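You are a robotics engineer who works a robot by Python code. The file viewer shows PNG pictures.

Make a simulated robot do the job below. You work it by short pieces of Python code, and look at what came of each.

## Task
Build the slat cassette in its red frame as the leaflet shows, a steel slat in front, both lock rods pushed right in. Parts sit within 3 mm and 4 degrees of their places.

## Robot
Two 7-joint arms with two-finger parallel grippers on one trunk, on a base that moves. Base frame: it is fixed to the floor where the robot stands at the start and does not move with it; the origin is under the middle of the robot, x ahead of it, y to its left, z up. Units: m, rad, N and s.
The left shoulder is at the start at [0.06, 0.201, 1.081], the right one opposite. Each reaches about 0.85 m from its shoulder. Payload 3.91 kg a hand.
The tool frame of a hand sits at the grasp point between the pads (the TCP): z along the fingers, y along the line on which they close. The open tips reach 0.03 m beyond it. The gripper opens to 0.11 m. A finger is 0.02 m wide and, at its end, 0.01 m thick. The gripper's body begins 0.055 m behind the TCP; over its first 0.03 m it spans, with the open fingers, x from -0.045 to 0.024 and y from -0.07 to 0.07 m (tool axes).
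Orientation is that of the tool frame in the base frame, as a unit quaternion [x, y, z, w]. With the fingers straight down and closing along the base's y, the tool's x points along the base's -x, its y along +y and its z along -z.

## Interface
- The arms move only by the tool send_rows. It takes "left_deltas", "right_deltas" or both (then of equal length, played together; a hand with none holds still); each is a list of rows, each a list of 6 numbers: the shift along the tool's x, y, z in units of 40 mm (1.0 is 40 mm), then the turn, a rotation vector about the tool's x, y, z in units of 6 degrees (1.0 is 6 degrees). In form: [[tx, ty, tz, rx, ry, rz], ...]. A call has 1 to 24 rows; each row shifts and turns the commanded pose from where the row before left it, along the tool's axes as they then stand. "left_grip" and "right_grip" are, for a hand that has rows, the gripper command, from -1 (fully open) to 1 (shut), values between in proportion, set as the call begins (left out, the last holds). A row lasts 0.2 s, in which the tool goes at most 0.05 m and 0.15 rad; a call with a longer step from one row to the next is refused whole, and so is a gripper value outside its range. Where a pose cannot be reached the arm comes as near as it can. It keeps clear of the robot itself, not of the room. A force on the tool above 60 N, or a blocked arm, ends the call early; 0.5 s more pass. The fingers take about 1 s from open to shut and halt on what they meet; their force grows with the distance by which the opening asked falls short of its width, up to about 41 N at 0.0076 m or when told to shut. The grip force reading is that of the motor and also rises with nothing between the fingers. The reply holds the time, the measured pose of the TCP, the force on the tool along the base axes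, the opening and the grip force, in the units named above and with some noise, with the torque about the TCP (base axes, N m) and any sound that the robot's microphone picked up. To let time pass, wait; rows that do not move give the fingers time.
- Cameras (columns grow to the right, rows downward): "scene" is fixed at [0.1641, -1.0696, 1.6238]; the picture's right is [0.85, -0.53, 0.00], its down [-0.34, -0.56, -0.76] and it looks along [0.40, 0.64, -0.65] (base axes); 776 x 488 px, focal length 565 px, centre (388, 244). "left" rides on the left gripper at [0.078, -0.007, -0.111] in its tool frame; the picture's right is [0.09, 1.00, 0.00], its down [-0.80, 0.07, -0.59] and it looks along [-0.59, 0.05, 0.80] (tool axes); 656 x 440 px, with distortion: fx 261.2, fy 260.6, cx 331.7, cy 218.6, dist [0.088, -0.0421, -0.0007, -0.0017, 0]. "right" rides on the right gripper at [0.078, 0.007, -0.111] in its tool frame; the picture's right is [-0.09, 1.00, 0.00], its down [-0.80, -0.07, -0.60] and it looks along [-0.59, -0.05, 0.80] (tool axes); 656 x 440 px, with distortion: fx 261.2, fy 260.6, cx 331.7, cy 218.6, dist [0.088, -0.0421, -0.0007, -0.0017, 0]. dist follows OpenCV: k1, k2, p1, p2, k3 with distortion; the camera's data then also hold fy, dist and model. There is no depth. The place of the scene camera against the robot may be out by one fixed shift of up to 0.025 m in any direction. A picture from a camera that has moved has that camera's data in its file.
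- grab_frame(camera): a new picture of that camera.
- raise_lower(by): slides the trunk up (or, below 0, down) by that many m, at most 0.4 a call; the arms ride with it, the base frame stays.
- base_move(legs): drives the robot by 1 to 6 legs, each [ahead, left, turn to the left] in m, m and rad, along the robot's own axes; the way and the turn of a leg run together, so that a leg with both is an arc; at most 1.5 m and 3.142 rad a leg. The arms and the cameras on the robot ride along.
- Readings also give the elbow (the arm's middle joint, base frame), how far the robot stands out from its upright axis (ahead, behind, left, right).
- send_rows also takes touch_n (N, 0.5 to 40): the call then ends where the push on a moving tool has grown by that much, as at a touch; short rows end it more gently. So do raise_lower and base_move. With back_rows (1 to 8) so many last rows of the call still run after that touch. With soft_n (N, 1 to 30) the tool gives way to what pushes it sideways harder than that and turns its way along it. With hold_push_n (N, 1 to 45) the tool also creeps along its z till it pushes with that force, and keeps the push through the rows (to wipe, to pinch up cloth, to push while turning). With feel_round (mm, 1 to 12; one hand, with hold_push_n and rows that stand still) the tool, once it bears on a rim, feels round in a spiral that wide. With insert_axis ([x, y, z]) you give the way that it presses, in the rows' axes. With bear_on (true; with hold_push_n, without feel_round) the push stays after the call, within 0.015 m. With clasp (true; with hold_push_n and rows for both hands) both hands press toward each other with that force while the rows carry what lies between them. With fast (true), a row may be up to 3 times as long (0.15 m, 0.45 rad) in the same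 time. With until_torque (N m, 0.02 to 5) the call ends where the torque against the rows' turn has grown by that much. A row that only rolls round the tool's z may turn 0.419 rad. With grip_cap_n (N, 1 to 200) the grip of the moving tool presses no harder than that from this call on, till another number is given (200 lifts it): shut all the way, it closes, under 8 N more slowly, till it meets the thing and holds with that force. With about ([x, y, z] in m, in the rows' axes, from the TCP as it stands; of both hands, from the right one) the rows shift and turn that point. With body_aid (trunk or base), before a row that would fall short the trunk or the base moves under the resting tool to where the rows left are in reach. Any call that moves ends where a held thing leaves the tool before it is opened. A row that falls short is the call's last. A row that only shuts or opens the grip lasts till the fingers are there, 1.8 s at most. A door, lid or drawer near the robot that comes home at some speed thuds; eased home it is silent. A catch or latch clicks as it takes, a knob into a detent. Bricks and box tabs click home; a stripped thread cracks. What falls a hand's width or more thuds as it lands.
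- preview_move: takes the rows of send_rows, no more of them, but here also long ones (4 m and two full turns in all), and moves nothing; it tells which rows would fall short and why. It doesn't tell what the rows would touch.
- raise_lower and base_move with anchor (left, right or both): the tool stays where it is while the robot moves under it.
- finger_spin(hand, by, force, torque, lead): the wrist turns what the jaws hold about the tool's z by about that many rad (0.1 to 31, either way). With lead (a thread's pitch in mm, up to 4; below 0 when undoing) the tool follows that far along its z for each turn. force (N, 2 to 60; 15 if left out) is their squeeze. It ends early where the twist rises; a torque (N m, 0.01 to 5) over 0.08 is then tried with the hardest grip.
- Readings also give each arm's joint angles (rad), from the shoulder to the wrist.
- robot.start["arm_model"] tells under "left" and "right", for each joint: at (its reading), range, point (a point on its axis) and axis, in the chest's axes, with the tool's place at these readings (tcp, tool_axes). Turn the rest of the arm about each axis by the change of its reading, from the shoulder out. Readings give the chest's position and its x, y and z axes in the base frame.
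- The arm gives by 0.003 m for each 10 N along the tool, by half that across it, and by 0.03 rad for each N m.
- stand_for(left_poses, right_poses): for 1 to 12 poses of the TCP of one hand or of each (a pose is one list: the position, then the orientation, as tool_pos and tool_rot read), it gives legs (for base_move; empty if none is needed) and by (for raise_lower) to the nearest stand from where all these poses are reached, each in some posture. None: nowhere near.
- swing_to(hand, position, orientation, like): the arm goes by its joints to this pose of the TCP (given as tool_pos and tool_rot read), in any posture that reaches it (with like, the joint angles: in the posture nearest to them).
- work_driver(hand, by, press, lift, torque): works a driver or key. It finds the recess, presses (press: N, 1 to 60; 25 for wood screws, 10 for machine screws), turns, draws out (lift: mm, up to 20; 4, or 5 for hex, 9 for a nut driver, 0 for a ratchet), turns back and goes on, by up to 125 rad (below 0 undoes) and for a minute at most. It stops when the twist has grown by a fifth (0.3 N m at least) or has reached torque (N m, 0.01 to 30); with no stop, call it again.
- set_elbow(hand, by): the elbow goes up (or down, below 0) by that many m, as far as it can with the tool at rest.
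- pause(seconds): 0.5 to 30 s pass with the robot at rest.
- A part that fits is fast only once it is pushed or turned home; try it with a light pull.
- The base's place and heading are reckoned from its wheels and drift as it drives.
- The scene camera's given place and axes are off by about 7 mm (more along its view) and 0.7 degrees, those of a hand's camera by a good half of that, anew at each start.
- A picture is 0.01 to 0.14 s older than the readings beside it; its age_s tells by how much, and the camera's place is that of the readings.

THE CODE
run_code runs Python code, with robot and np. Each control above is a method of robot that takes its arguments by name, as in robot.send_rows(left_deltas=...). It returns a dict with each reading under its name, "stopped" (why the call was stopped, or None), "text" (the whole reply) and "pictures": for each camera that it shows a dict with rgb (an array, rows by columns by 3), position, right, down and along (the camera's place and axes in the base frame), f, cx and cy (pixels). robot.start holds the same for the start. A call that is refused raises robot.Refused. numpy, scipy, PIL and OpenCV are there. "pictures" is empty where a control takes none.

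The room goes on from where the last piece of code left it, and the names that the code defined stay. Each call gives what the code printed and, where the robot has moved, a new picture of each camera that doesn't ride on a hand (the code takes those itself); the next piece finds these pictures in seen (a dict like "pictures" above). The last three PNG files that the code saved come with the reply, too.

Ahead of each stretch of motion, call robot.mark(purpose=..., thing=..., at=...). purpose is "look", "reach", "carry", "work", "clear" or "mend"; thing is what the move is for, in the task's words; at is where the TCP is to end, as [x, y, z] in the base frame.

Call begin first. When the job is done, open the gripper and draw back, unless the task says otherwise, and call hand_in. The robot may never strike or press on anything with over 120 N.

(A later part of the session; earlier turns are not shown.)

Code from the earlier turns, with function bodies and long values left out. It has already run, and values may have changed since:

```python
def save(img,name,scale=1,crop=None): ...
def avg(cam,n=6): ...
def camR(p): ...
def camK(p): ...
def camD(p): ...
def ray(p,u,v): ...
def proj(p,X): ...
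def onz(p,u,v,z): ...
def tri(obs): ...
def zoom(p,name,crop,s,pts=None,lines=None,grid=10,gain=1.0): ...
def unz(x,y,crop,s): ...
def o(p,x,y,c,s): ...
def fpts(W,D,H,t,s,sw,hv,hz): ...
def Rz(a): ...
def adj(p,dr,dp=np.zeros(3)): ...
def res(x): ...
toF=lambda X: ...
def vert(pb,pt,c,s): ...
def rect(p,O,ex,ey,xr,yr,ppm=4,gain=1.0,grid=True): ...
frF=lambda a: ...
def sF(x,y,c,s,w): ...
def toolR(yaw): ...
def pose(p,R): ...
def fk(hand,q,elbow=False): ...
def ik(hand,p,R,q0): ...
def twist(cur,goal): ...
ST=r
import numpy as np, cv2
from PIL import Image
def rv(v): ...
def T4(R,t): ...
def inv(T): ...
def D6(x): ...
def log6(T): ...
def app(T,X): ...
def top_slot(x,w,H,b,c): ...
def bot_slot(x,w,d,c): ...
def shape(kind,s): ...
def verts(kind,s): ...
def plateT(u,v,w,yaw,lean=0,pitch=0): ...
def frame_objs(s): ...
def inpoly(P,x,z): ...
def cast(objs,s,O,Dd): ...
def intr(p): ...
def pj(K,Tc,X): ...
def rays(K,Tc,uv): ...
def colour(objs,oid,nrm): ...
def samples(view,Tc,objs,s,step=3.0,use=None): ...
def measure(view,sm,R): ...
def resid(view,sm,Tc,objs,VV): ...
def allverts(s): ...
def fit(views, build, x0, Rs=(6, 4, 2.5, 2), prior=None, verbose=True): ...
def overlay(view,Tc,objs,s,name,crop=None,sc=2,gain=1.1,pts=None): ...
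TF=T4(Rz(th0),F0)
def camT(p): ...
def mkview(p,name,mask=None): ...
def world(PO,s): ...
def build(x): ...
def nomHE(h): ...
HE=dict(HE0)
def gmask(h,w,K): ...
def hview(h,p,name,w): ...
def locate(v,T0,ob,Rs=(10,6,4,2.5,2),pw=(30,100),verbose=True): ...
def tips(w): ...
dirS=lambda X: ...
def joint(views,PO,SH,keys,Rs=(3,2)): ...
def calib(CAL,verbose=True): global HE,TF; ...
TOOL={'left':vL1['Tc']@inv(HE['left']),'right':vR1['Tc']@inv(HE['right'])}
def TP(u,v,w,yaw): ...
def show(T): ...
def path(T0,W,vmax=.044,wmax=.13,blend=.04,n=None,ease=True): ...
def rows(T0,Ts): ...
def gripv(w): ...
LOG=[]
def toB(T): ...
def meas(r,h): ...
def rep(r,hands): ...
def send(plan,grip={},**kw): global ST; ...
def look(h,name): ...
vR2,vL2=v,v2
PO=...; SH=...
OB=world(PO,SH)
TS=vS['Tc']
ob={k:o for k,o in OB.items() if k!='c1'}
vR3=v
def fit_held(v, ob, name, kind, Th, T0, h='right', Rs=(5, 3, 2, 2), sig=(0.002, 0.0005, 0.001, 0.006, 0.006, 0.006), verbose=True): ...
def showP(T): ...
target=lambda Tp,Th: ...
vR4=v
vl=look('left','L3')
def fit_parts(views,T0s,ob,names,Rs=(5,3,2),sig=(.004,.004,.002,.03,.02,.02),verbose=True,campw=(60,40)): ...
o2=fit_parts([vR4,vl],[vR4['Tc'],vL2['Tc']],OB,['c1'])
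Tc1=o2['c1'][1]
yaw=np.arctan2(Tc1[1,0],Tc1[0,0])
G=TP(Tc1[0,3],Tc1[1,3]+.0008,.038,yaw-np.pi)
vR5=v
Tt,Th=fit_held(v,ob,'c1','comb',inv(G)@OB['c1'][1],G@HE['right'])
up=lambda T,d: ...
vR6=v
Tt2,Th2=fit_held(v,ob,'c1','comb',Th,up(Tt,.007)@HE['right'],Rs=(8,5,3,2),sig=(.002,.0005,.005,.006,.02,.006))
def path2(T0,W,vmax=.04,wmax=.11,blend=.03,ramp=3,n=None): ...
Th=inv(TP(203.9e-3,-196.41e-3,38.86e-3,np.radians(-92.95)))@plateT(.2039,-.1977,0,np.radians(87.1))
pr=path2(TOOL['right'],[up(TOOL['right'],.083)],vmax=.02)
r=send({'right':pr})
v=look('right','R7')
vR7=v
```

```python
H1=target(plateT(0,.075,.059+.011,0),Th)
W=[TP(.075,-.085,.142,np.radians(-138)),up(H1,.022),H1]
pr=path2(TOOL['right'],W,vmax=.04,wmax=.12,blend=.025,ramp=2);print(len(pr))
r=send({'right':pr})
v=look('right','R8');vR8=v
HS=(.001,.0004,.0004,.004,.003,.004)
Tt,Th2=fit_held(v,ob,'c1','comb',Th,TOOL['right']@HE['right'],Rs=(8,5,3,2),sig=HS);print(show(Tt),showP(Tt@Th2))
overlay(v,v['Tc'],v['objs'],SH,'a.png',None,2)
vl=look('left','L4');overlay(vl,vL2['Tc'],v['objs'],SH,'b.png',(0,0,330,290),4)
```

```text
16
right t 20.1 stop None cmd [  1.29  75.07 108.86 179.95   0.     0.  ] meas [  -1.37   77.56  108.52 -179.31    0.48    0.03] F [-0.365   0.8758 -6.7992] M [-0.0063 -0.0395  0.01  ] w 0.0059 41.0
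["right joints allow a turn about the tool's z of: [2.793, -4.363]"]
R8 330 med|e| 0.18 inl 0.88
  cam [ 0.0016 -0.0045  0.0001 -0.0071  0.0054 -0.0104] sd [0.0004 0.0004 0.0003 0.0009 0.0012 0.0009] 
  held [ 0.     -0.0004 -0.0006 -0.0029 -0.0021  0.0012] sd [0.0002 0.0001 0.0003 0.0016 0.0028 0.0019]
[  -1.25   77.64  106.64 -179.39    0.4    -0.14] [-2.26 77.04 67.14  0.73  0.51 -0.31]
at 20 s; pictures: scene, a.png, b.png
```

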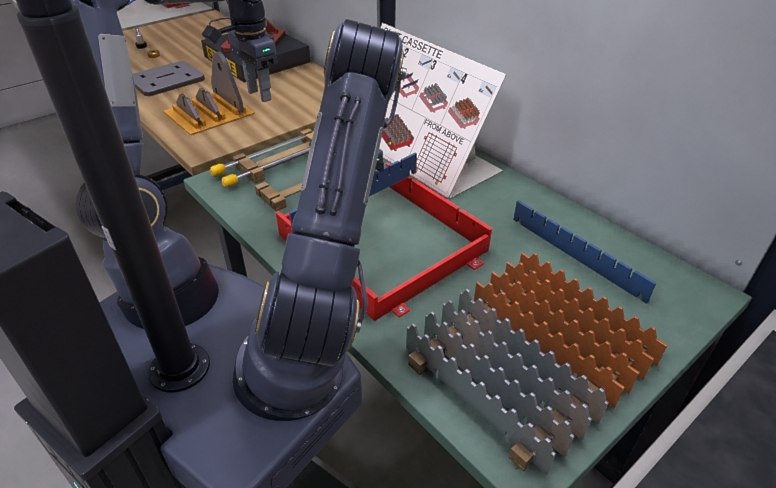

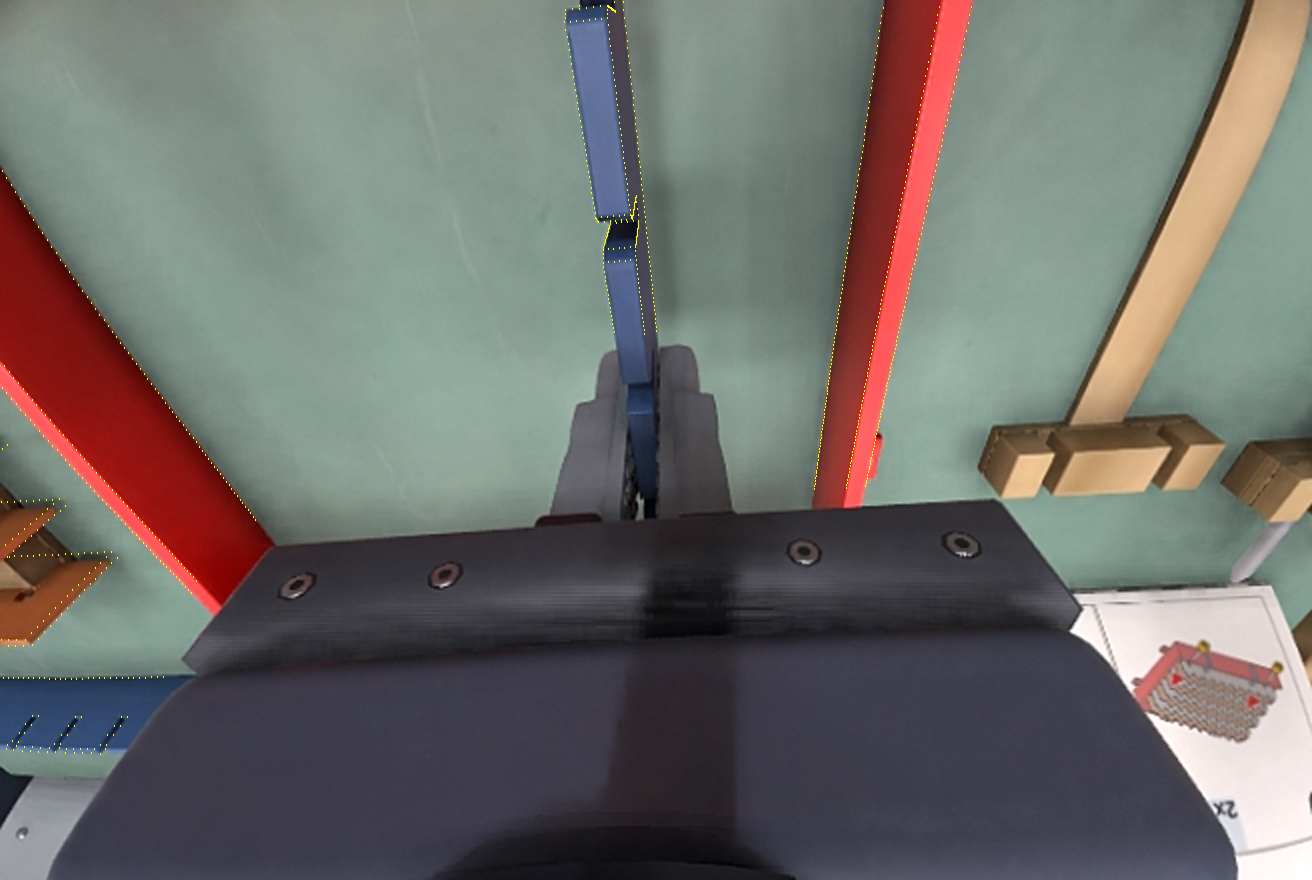

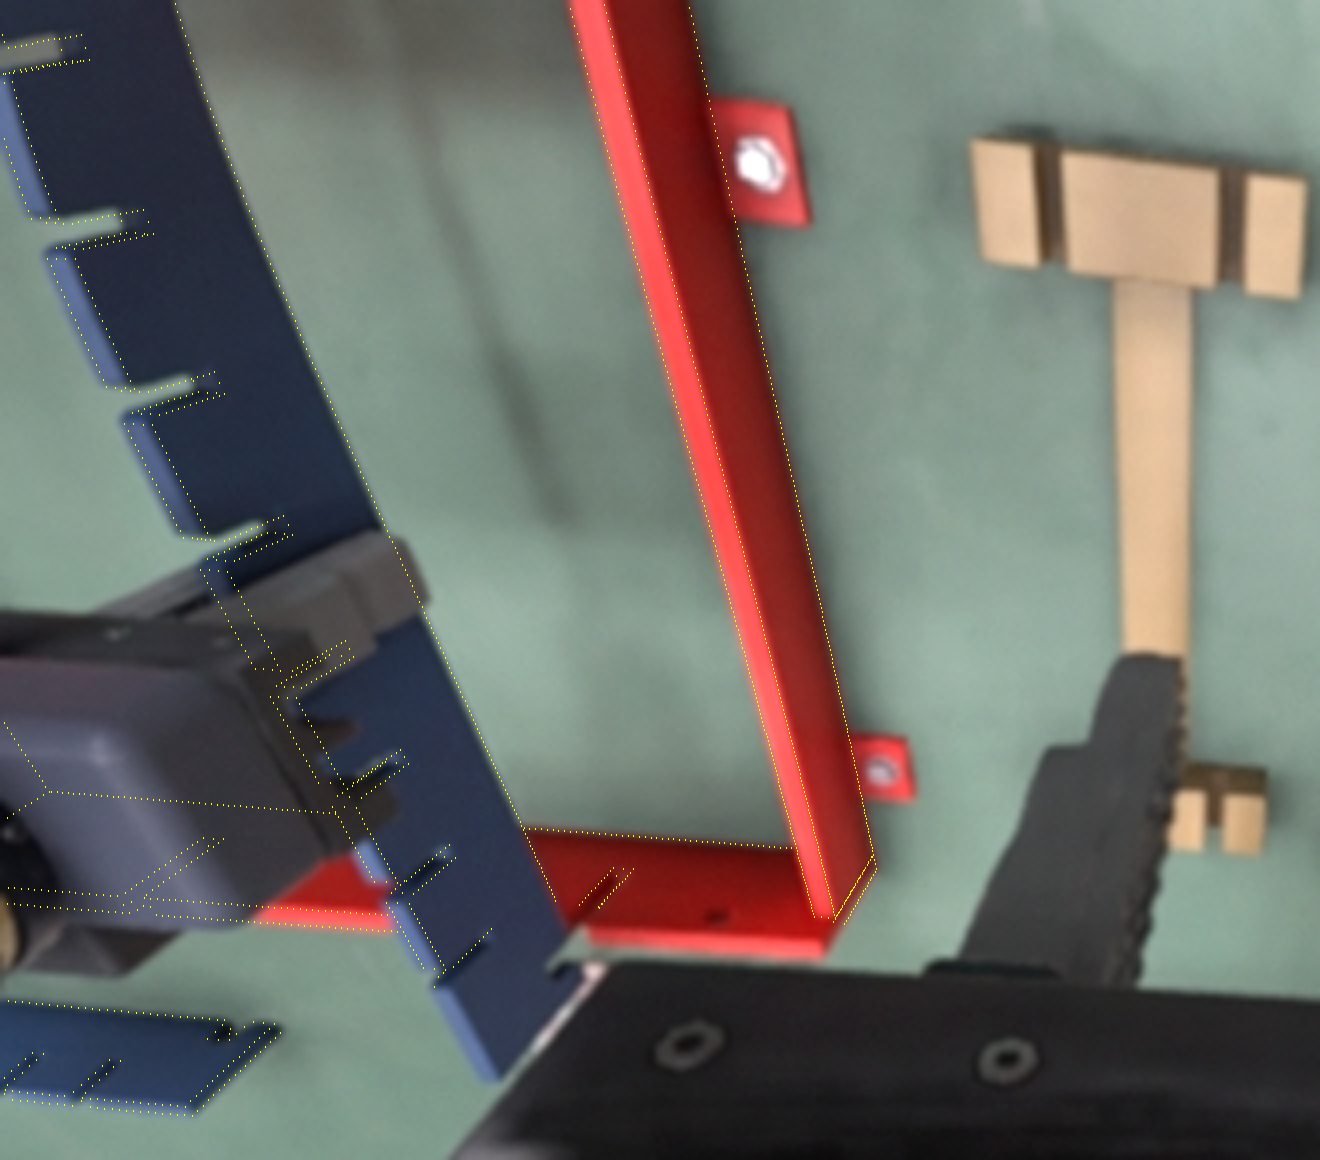

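```python
def boxm(m,K,Tc,T,lo,hi):
    X=app(T,[(x,y,z) for x in (lo[0],hi[0]) for y in (lo[1],hi[1]) for z in (lo[2],hi[2])]);c=app(inv(Tc),X)
    if (c[:,2]<.03).any(): return
    uv=np.stack([K[0]*c[:,0]/c[:,2]+K[2],K[1]*c[:,1]/c[:,2]+K[3]],1);cv2.fillConvexPoly(m,cv2.convexHull(np.clip(uv,-3000,3000).round().astype(np.int32)),1)
def armmask(v,Tc,st,hands,tools):
    m=np.zeros(v['rgb'].shape[:2],np.uint8);K=v['K'];Ch=inv(TF)@T4(np.array(st['chest axes']).T,st['chest position'])
    for h in hands:
        T=tools[h];w=st[h+'_gripper_width']/2
        boxm(m,K,Tc,T,(-.012,-w-.02,-.056),(.012,w+.02,.031));boxm(m,K,Tc,T,(-.05,-.072,-.15),(.035,.072,-.05));boxm(m,K,Tc,T,(.0,-.025,-.17),(.115,.03,-.095))
        _,_,pts=fk(h,st[h+'_joint angles']);pts=app(Ch,pts)
        ch=[pts[0],pts[1],pts[3],pts[5],app(T,[0,0,-.15])]
        for a,b,r_ in zip(ch,ch[1:],(.085,.075,.068,.058)):
            for X in np.linspace(a,b,14):
                c=app(inv(Tc),X)
                if c[2]>.1: cv2.circle(m,(int(K[0]*c[0]/c[2]+K[2]),int(K[1]*c[1]/c[2]+K[3])),int(K[0]*r_/c[2]*np.linalg.norm(c)/c[2]),1,-1)
    return cv2.dilate(m,np.ones((5,5),np.uint8))
def sview(name='S'):
    v=mkview(robot.grab_frame(camera='scene')['pictures']['scene'],name);v['mask']=armmask(v,TS,ST,['left','right'],TOOL);return v
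def lview(name='L'):
    v=look('left',name);v['mask']=v['mask']|armmask(v,TOOL['left']@HE['left'],ST,['right'],TOOL);return v
TOOL['left']=vL2['Tc']@inv(HE['left']);TOOL['right']=Tt
vs=sview();vl=lview()
def fit_multi(vr,others,T0s,ob,name,kind,Th,Rs=(4,3,2),sig=HS,verbose=True,h='right'):
    n=len(others)
    def build(x):
        Tc=T0s[0]@D6(x[:6]);o2={**ob,name:(kind,Tc@inv(HE[h])@Th@D6(x[6:12]))}
        return [(Tc,o2)]+[(T0s[i+1]@D6(x[12+6*i:18+6*i]),o2) for i in range(n)],SH
    w=np.r_[[60]*3,[40]*3,.5/np.array(sig),np.concatenate([[2000]*6 if o['name'][0]=='S' else [300]*3+[150]*3 for o in others]) if n else []]
    x,sd=fit([vr]+others,build,np.zeros(12+6*n),Rs=Rs,prior=lambda x:x*w,verbose=verbose)
    if verbose: print('  held',x[6:12],'sd',sd[6:12])
    return vr['Tc']@inv(HE[h]),Th@D6(x[6:12])
Tt,Th2=fit_multi(vR8,[vl,vs],[vR8['Tc'],vL2['Tc'],TS],ob,'c1','comb',Th);print(show(Tt),showP(Tt@Th2))
o3=fit_parts([vl,vs],[vl['Tc'],TS],vl['objs'],['c1'],Rs=(3,2),campw=(1000,500))
overlay(vs,TS,vl['objs'],SH,'a.png',(260,130,460,260),7)
overlay(vl,vl['Tc'],vl['objs'],SH,'b.png',(0,0,330,290),4)
```

```text
R8 330 med|e| 0.19 inl 0.88
L 178 med|e| 0.07 inl 0.98
S 747 med|e| 0.16 inl 0.96
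  held [-0.     -0.0005 -0.0006 -0.0023 -0.002   0.0001] sd [0.0001 0.0001 0.0002 0.0016 0.002  0.0015]
[  -1.22   77.45  106.8  -179.38    0.43   -0.08] [-2.21 76.85 67.3   0.68  0.54 -0.21]
L 178 med|e| 0.06 inl 0.98
S 747 med|e| 0.16 inl 0.96
c1 [-1.82 76.35 66.71  0.87  0.87  0.58] sd [0.5 0.6 0.8 7.1 5.8 5.4]
at 20 s; pictures: a.png, b.png
```

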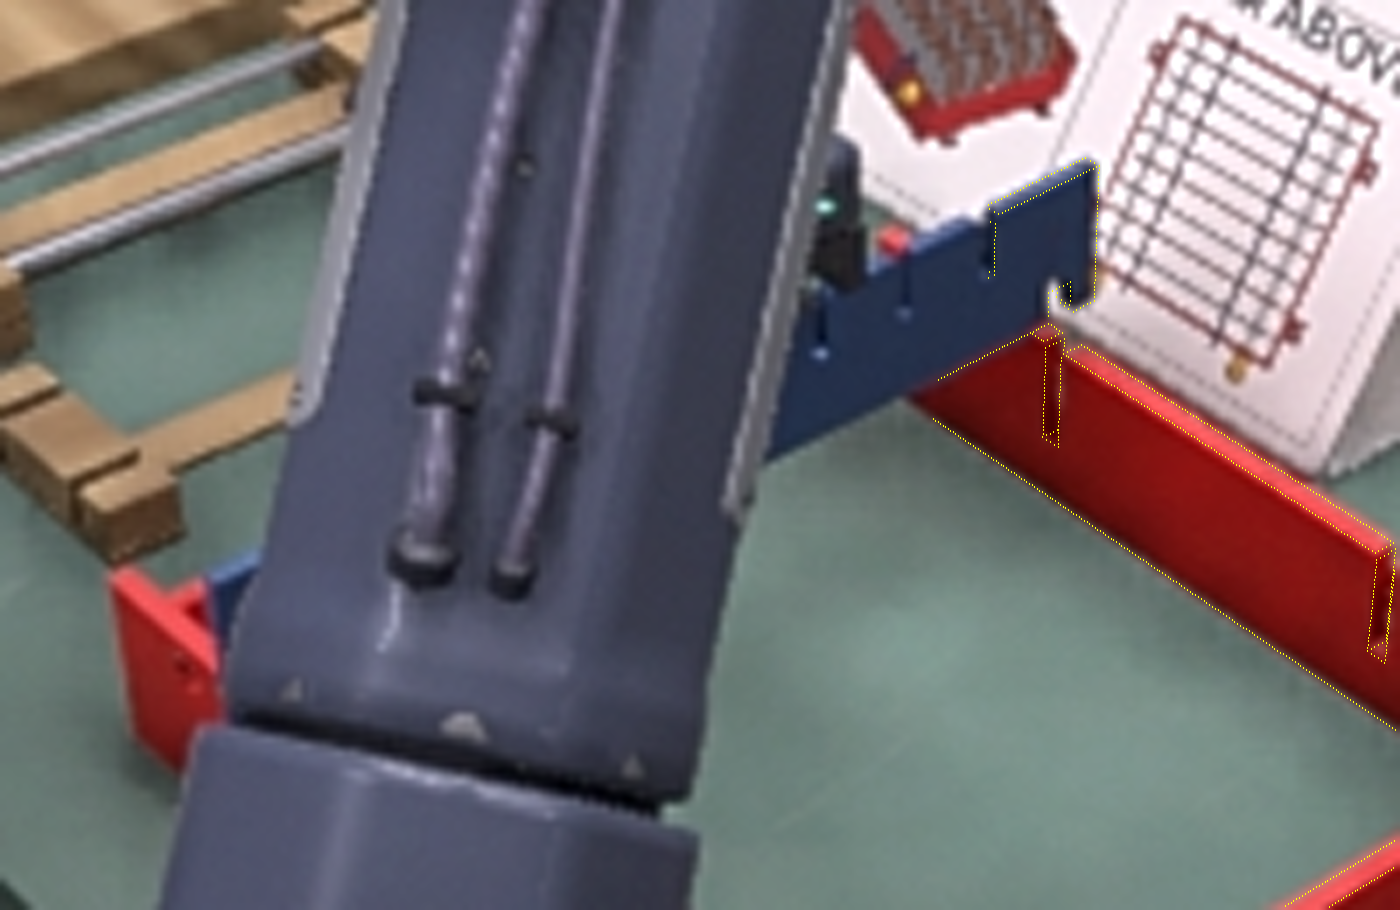

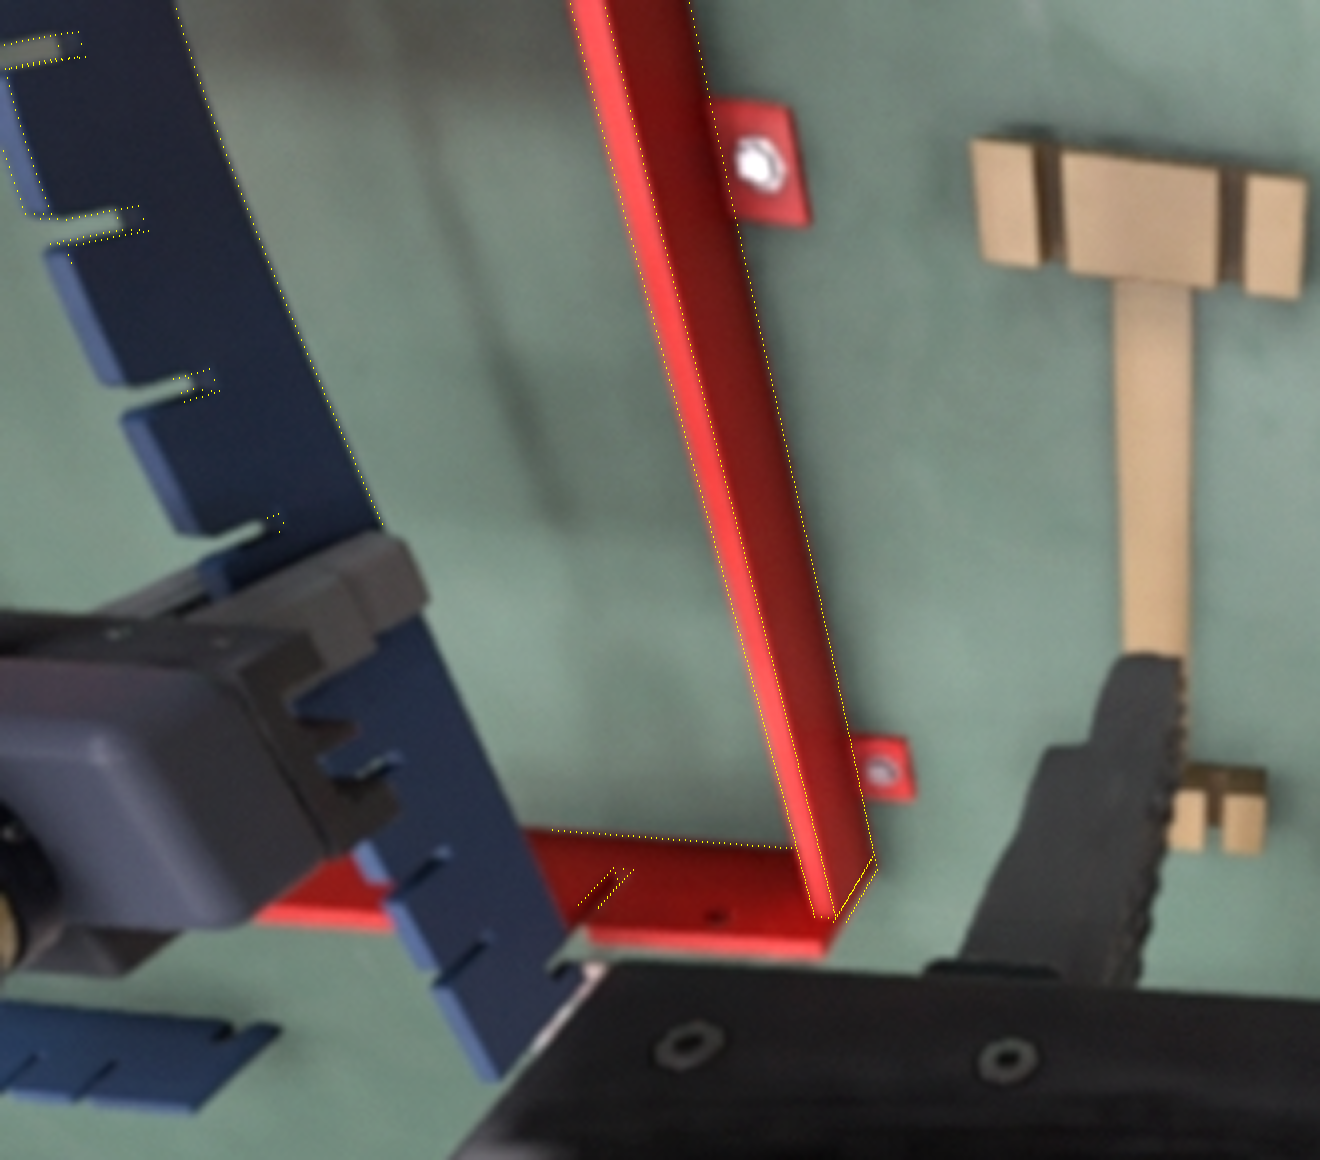

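```python
TOOL['right']=Tt;Th=Th2
H2=target(plateT(0,.075,.052,0),Th)
pr=[up(H2,.010),up(H2,.003),H2]
r=send({'right':pr})
vR9=look('right','R9');vs=sview();vl=lview()
Tt,Th2=fit_multi(vR9,[vl,vs],[TOOL['right']@HE['right'],vl['Tc'] if 'Tc' in vl else vL2['Tc'],TS],ob,'c1','comb',Th,sig=(.0003,.0002,.0002,.002,.002,.002));print(show(Tt),showP(Tt@Th2))
```

```text
right t 21.2 stop None cmd [  1.37  75.45  91.49 179.94  -0.11   0.13] meas [  1.32  74.11  94.61 179.66  -0.19   0.31] F [-0.2617  0.2526 -7.4999] M [ 0.013   0.0182 -0.01  ] w 0.0059 41.5
["right joints allow a turn about the tool's z of: [2.793, -4.363]"]
R9 300 med|e| 0.22 inl 0.85
L 201 med|e| 0.09 inl 0.99
S 743 med|e| 0.16 inl 0.97
  held [ 0.     -0.0001 -0.0001  0.0031 -0.0003  0.0009] sd [0.0001 0.0001 0.0002 0.0013 0.0015 0.0013]
[  1.5   74.79  92.54 179.63  -0.29   0.23] [ 0.03 74.37 52.99 -0.26 -0.16  0.27]
at 21 s; pictures: scene
```

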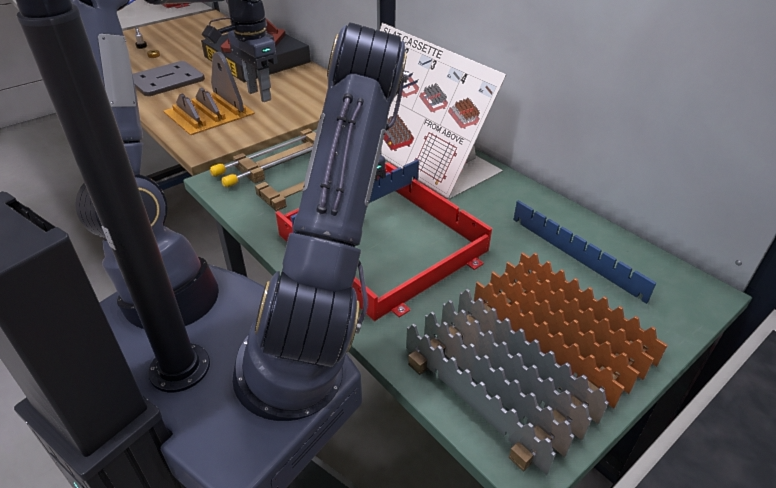

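```python
def blend(A,B,f): return A@D6(log6(inv(A)@B)*f)
Th=Th2;TOOL['right']=Tt
aim=blend(Tt,target(plateT(0,.075,(Tt@Th)[2,3],0),Th),.7);z0=(Tt@Th)[2,3]
pr=[up(aim,z-z0) for z in (.049,.044,.039,.034,.029,.024,.020,.016,.013,.010,.008,.006,.004)]
r=send({'right':pr},touch_n=10)
def check(name,kind,Th,Rs=(4,3,2),sig=(.001,.0003,.001,.003,.006,.003),left=True):
    global vr,vs,vl
    vr=look('right','R');vs=sview();oth=[vs];T0=[TOOL['right']@HE['right'],TS]
    if left: vl=lview();oth.append(vl);T0.append(TOOL['left']@HE['left'])
    Tt,Th2=fit_multi(vr,oth,T0,{k:o for k,o in OB.items() if k!=name},name,kind,Th,Rs=Rs,sig=sig);print('tool',show(Tt),'part',showP(Tt@Th2));return Tt,Th2
Tt,Th2=check('c1','comb',Th)
overlay(vs,TS,vs['objs'],SH,'a.png',(260,130,460,260),7)
overlay(vl,vl['Tc'],vl['objs'],SH,'b.png',(0,0,330,290),4)
```

```text
right t 24.4 stop stopped in row 13 (right hand): the force on the tool changed by as much as was asked; the commanded pose now lies on the row's line, as far along as the tool got cmd [  1.49  75.75  50.52 179.89   0.03   0.17] meas [  1.49  75.75  50.52 179.89   0.03   0.17] F [ 0.1213 -0.5189 -6.1005] M [-0.0331 -0.2075  0.1298] w 0.0059 40.9
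["right joints allow a turn about the tool's z of: [2.793, -4.538]", "stopped in row 13 (right hand): the force on the tool changed by as much as was asked; the commanded pose now lies on the row's line, as far along as the tool got"]
R 202 med|e| 0.22 inl 0.80
S 743 med|e| 0.16 inl 0.97
L 211 med|e| 0.10 inl 0.98
  held [ 0.0001  0.0001 -0.      0.0025 -0.0026  0.0003] sd [0.0001 0.0001 0.0003 0.0018 0.0027 0.0016]
tool [  1.61  75.87  49.11 179.82  -0.34  -0.03] part [ 0.25 75.31  9.54 -0.06 -0.06  0.16]
at 24 s; pictures: scene, a.png, b.png
```

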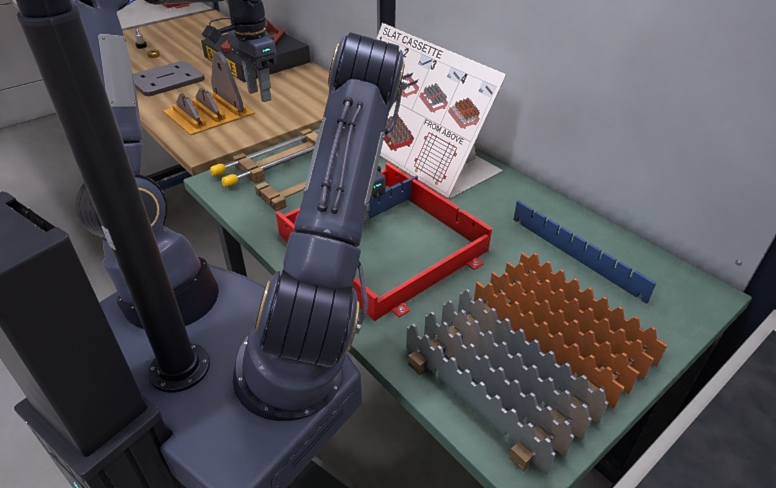

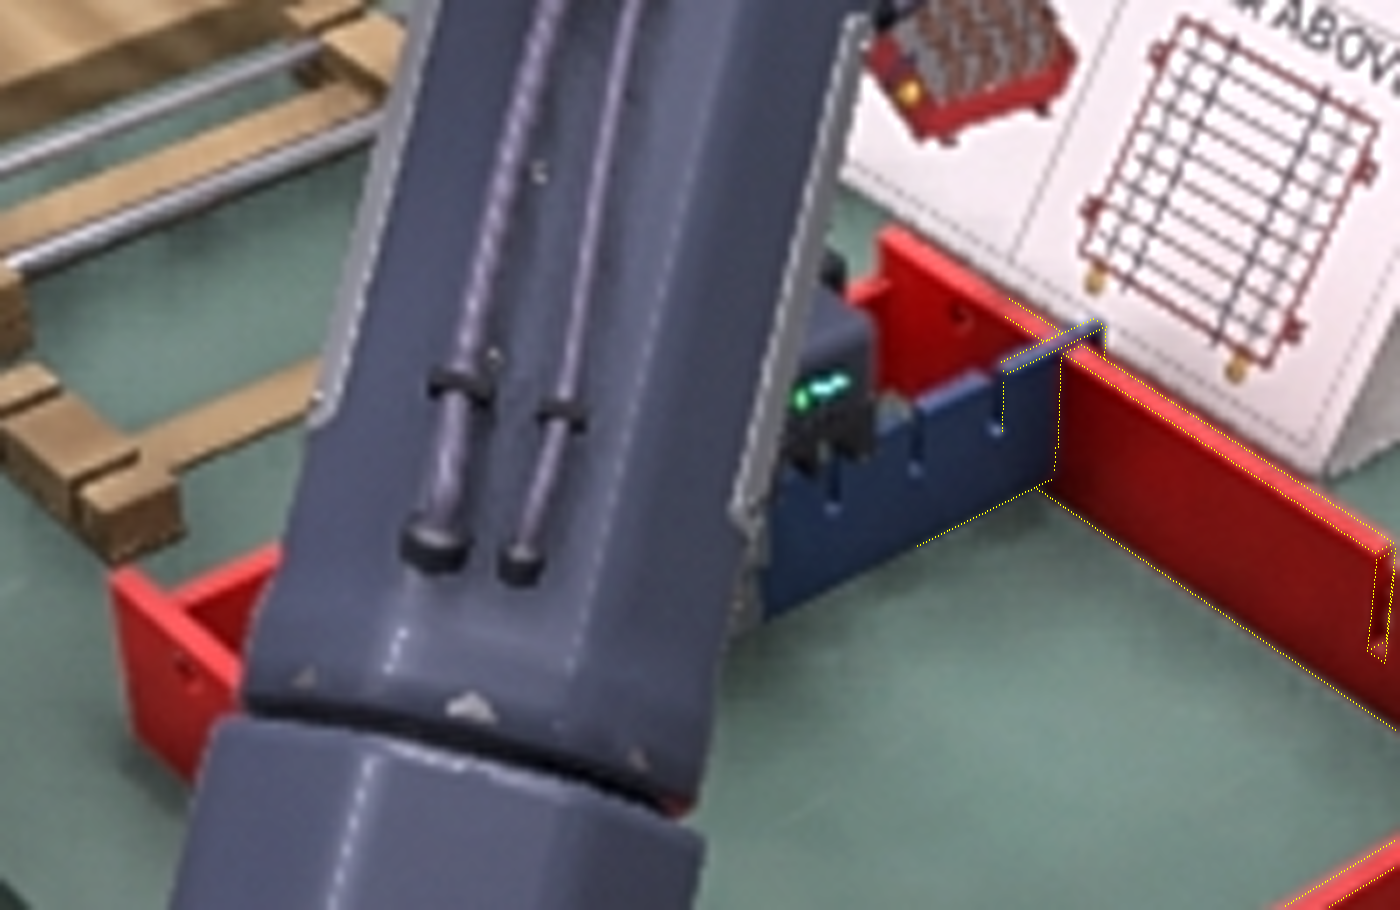

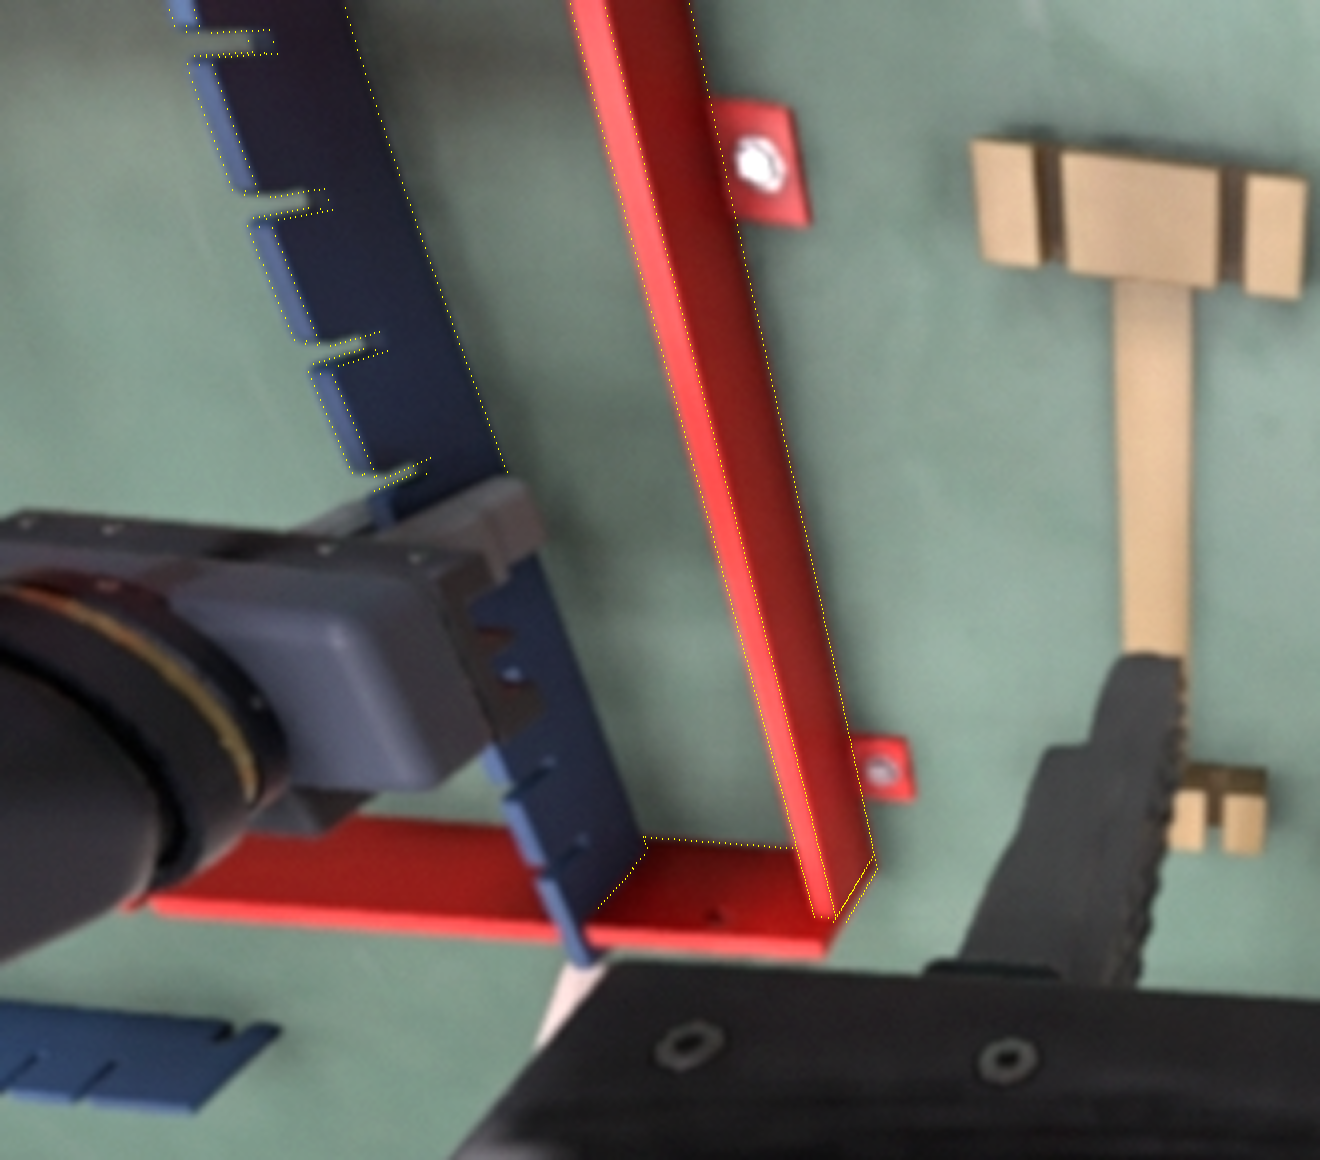

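```python
TOOL['right']=Tt;OB['c1']=('comb',plateT(0,.075,.009,0))
a=PO['c2'];Hv=TP(a[0],a[1]+.0005,.105,a[2]-np.pi)
pr=path(Tt,[up(Tt,.075),up(Hv,.02),Hv],blend=.025)
pv=robot.preview_move(right_deltas=rows(Tt,pr+[up(Hv,-.065),up(Hv,.03)]))['text'];print(len(pr),pv)
if 'every row' in pv:
    robot.mark(purpose='clear',thing='blue bearer comb',at=toB(up(Tt,.075)))
    r=send({'right':[Tt]},{'right':gripv(.03)})
    robot.mark(purpose='reach',thing='second blue bearer comb',at=toB(up(Hv,-.067)))
    r=send({'right':pr});print(r['right_joint angles'],r['chest position'])
    vr=look('right','R10');vs=sview();vl=lview()
    o2=fit_parts([vr,vs,vl],[TOOL['right']@HE['right'],TS,TOOL['left']@HE['left']],OB,['c1','c2'],Rs=(6,4,2.5,2));print(show(vr['Tc']@inv(HE['right'])))
    overlay(vr,vr['Tc'],o2,SH,'a.png',None,2)
```

```text
16 every row is in reach
right t 25.3 stop None cmd [  1.61  75.87  49.11 179.82  -0.34  -0.03] meas [  1.24  76.09  50.62 179.77   0.03   0.17] F [-0.0946 -0.5927  0.1993] M [-0.0245 -0.0265 -0.01  ] w 0.03 0.0
["right joints allow a turn about the tool's z of: [2.793, -4.538]"]
right t 29.0 stop None cmd [ 273.57 -292.4   105.    -91.41    0.      0.  ] meas [ 270.86 -294.96  106.84  -91.44    0.38    0.35] F [ 0.478  -0.1775  0.    ] M [0.0016 0.0099 0.02  ] w 0.03 0.1
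["right joints allow a turn about the tool's z of: [4.538, -1.571]"]
[0.276, 1.075, 0.19, 0.592, -0.511, 1.422, -1.44] [0.1848, -0.4323, 1.0812]
R10 389 med|e| 0.21 inl 0.79
S 682 med|e| 0.16 inl 0.94
L 409 med|e| 0.11 inl 0.99
c1 [ 0.34 75.34  9.87 -0.09 -0.06  0.15] sd [0.3 0.2 0.3 3.5 2.6 2.1]
c2 [ 274.13 -293.04   -0.74   88.55   -0.09    0.28] sd [0.2 0.2 0.2 2.7 2.1 1.3]
[ 273.11 -296.28  106.54  -91.62    0.11    0.18]
at 29 s; pictures: scene, a.png
```

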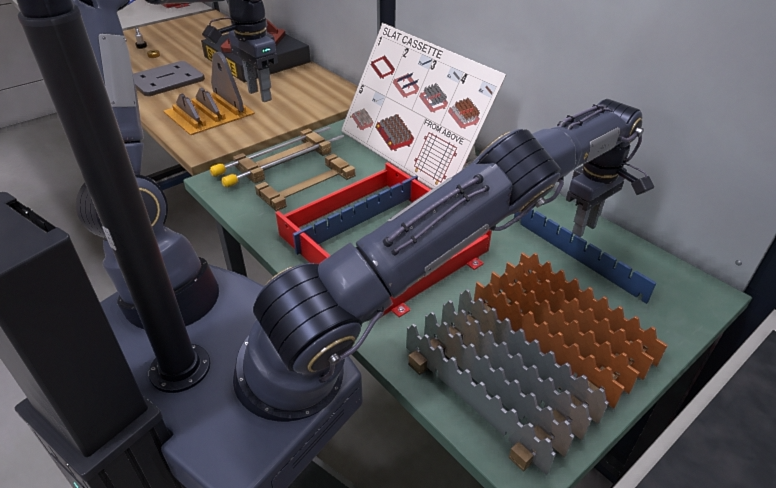

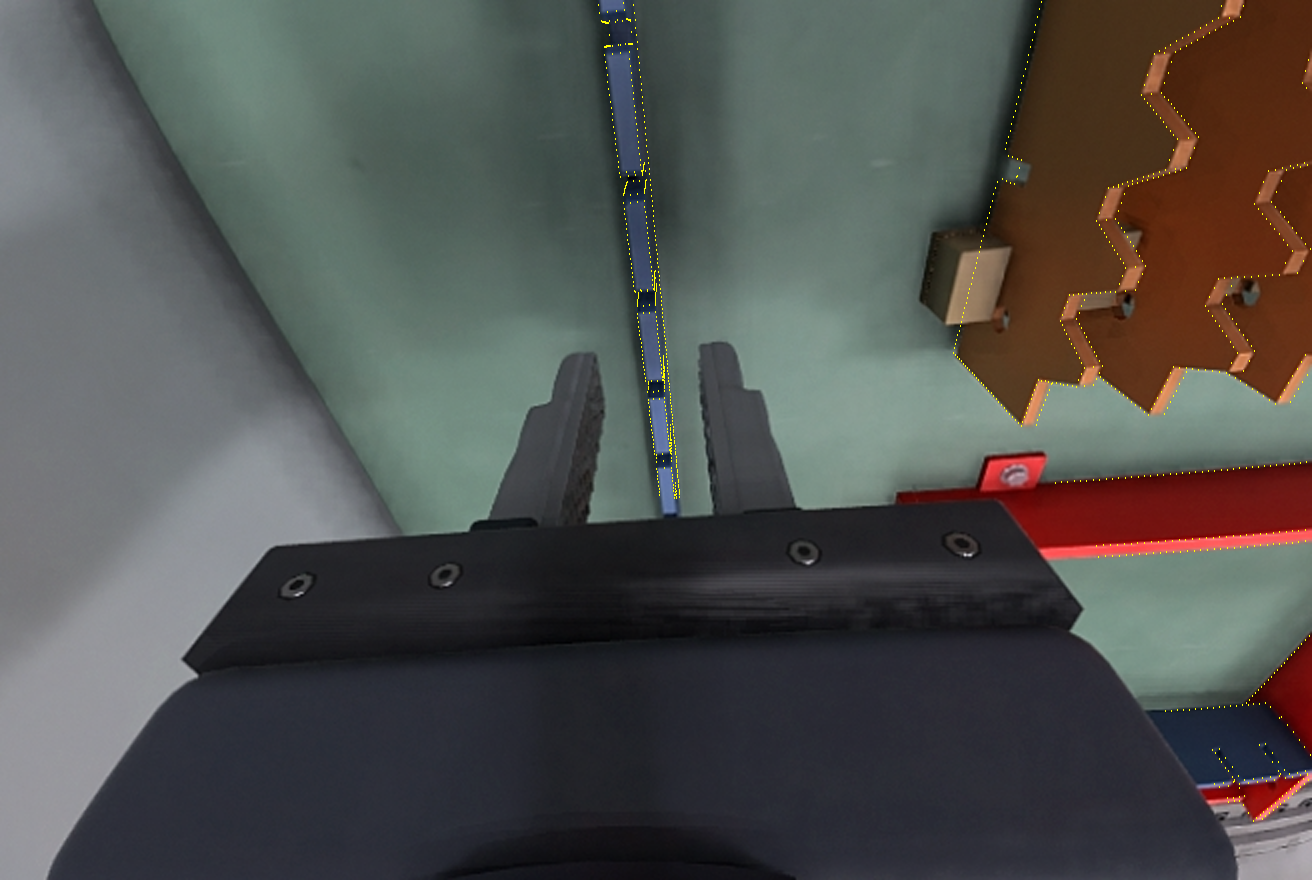

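```python
TOOL['right']=vr['Tc']@inv(HE['right']);OB['c1']=('comb',plateT(.0002,.0752,.0095,0));OB['c2']=('comb',plateT(.2739,-.2930,0,np.radians(88.57)))
G=TP(.2739,-.2930,.038,np.radians(88.57-180))
r=send({'right':path(TOOL['right'],[up(G,.045),G],vmax=.028,blend=.01)})
r=send({'right':[G]},{'right':1})
vr=look('right','R11');ob={k:o for k,o in OB.items() if k!='c2'}
Tt,Th=fit_held(vr,ob,'c2','comb',inv(G)@OB['c2'][1],G@HE['right'],sig=(.002,.0005,.0007,.004,.003,.004));print(show(Tt),showP(Tt@Th),Th[:3,3]);TOOL['right']=Tt;vG=vr
H1=target(plateT(0,-.075,.059+.007,0),Th)
W=[up(Tt,.098),TP(.14,-.19,.142,np.radians(-136)),up(H1,.028),H1]
pr=path2(Tt,W,vmax=.036,wmax=.125,blend=.02,ramp=3);print(len(pr),robot.preview_move(right_deltas=rows(Tt,pr))['text'])
for T in pr: print(show(T),app(T@Th,[[.165,0,0],[-.165,0,0]]).ravel().round(3))
```

```text
right t 30.2 stop None cmd [ 273.9  -293.     38.    -91.43   -0.      0.  ] meas [ 274.2  -291.27   38.15  -91.52    0.08   -0.19] F [-0.3588 -0.3466 -1.1005] M [ 0.0379 -0.0162 -0.    ] w 0.03 0.1
["right joints allow a turn about the tool's z of: [4.712, -1.571]"]
right t 31.2 stop None cmd [ 273.9  -293.     38.    -91.43    0.      0.  ] meas [ 273.9  -291.22   38.15  -91.52    0.08   -0.19] F [-1.1892  0.7975 -0.1997] M [-0.0032 -0.0198  0.01  ] w 0.0056 41.1
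["right joints allow a turn about the tool's z of: [4.712, -1.571]"]
R11 157 med|e| 0.21 inl 0.89
  cam [-0.0026  0.0009  0.0014  0.0101  0.0079  0.0089] sd [0.0006 0.0003 0.0004 0.0014 0.0027 0.0022] 
  held [-0.0004 -0.0005  0.0001  0.0017  0.0001  0.0011] sd [0.0002 0.0002 0.0004 0.0029 0.0029 0.0028]
[ 275.42 -292.77   36.59  -91.57   -0.73   -0.5 ] [ 275.43 -293.55   -1.33   88.5    -0.53    0.81] [ 0.0004 -0.0005  0.0379]
19 every row is in reach
[ 275.42 -292.77   45.5   -91.57   -0.73   -0.5 ] [ 0.28  -0.129  0.006  0.271 -0.458  0.009]
[ 275.42 -292.77   63.34  -91.57   -0.73   -0.5 ] [ 0.28  -0.129  0.024  0.271 -0.458  0.027]
[ 275.42 -292.77   90.1   -91.57   -0.73   -0.5 ] [ 0.28  -0.129  0.051  0.271 -0.458  0.054]
[ 274.41 -292.    124.16  -91.9    -0.72   -0.5 ] [ 0.28  -0.128  0.085  0.269 -0.458  0.088]
[ 259.13 -280.41  135.48  -96.91   -0.66   -0.42] [ 0.279 -0.117  0.096  0.239 -0.445  0.099]
[ 237.5  -263.99  136.66 -104.01   -0.57   -0.31] [ 0.277 -0.105  0.097  0.198 -0.425  0.1  ]
[ 215.87 -247.57  137.85 -111.11   -0.46   -0.21] [ 0.275 -0.094  0.099  0.157 -0.402  0.101]
[ 194.24 -231.16  139.03 -118.21   -0.34   -0.13] [ 0.272 -0.086  0.1    0.116 -0.377  0.102]
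[ 172.6  -214.74  140.21 -125.3    -0.21   -0.07] [ 0.268 -0.081  0.102  0.077 -0.35   0.103]
[ 150.97 -198.32  141.39 -132.4    -0.07   -0.02] [ 0.262 -0.077  0.103  0.04  -0.321  0.104]
[ 128.92 -180.82  141.19 -139.5     0.     -0.01] [ 0.254 -0.074  0.103  0.004 -0.289  0.103]
[ 106.44 -162.21  139.57 -146.6     0.01   -0.02] [ 0.244 -0.072  0.102 -0.031 -0.254  0.102]
[  83.96 -143.6   137.95 -153.69    0.01   -0.04] [ 0.232 -0.071  0.1   -0.064 -0.218  0.1  ]
[  61.48 -124.98  136.33 -160.79    0.01   -0.05] [ 0.217 -0.071  0.098 -0.095 -0.18   0.098]
[  38.99 -106.37  134.7  -167.89    0.01   -0.07] [ 0.2   -0.072  0.097 -0.123 -0.142  0.097]
[  16.51  -87.75  133.08 -174.99    0.01   -0.08] [ 0.18  -0.074  0.095 -0.148 -0.103  0.095]
[   3.28  -76.8   126.35 -179.16    0.01   -0.09] [ 0.168 -0.075  0.088 -0.162 -0.08   0.088]
[  0.45 -74.45 112.81 179.94   0.01  -0.1 ] [ 0.165 -0.075  0.075 -0.165 -0.075  0.075]
[  0.43 -74.44 103.91 179.94   0.01  -0.1 ] [ 0.165 -0.075  0.066 -0.165 -0.075  0.066]
at 31 s; pictures: scene
```

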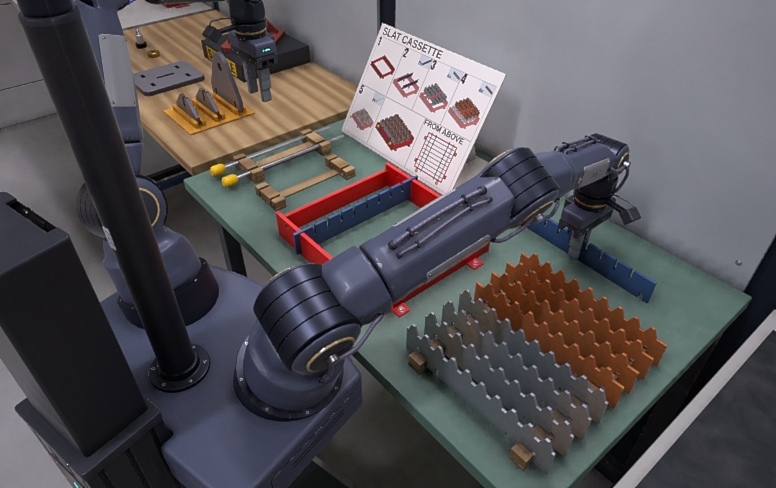

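```python
Tt=G.copy();TOOL['right']=Tt
H1=target(plateT(0,-.075,.059+.007,0),Th)
W=[up(Tt,.098),TP(.14,-.19,.142,np.radians(-136)),up(H1,.028),H1]
pr=path2(Tt,W,vmax=.034,wmax=.125,blend=.02,ramp=3)
robot.mark(purpose='carry',thing='second blue bearer comb',at=toB(target(plateT(0,-.075,.01,0),Th)))
r=send({'right':pr})
if not r['stopped']:
    Tt,Th2=check('c2','comb',Th,Rs=(7,4,3,2),sig=(.001,.0003,.0005,.003,.003,.003))
    overlay(vr,vr['Tc'],vr['objs'],SH,'a.png',None,2);overlay(vs,TS,vs['objs'],SH,'b.png',(300,150,520,330),6)
```

```text
right t 35.7 stop None cmd [  0.43 -74.44 103.91 179.94   0.01  -0.1 ] meas [  -1.02  -73.27  105.96 -179.66    0.12   -0.18] F [ 0.335  -0.4505 -7.2003] M [0.0031 0.0197 0.03  ] w 0.0058 41.2
["right joints allow a turn about the tool's z of: [3.316, -4.363]"]
R 649 med|e| 0.31 inl 0.88
S 616 med|e| 0.16 inl 0.96
L 382 med|e| 0.11 inl 0.96
  held [ 0.0002  0.0001 -0.0003  0.0026 -0.0002  0.0032] sd [0.0001 0.0001 0.0002 0.0017 0.0016 0.0011]
tool [  -0.5   -73.36  103.59 -179.76    0.21   -0.08] part [ -0.62 -73.84  65.38   0.49   0.22   0.16]
at 36 s; pictures: scene, a.png, b.png
```

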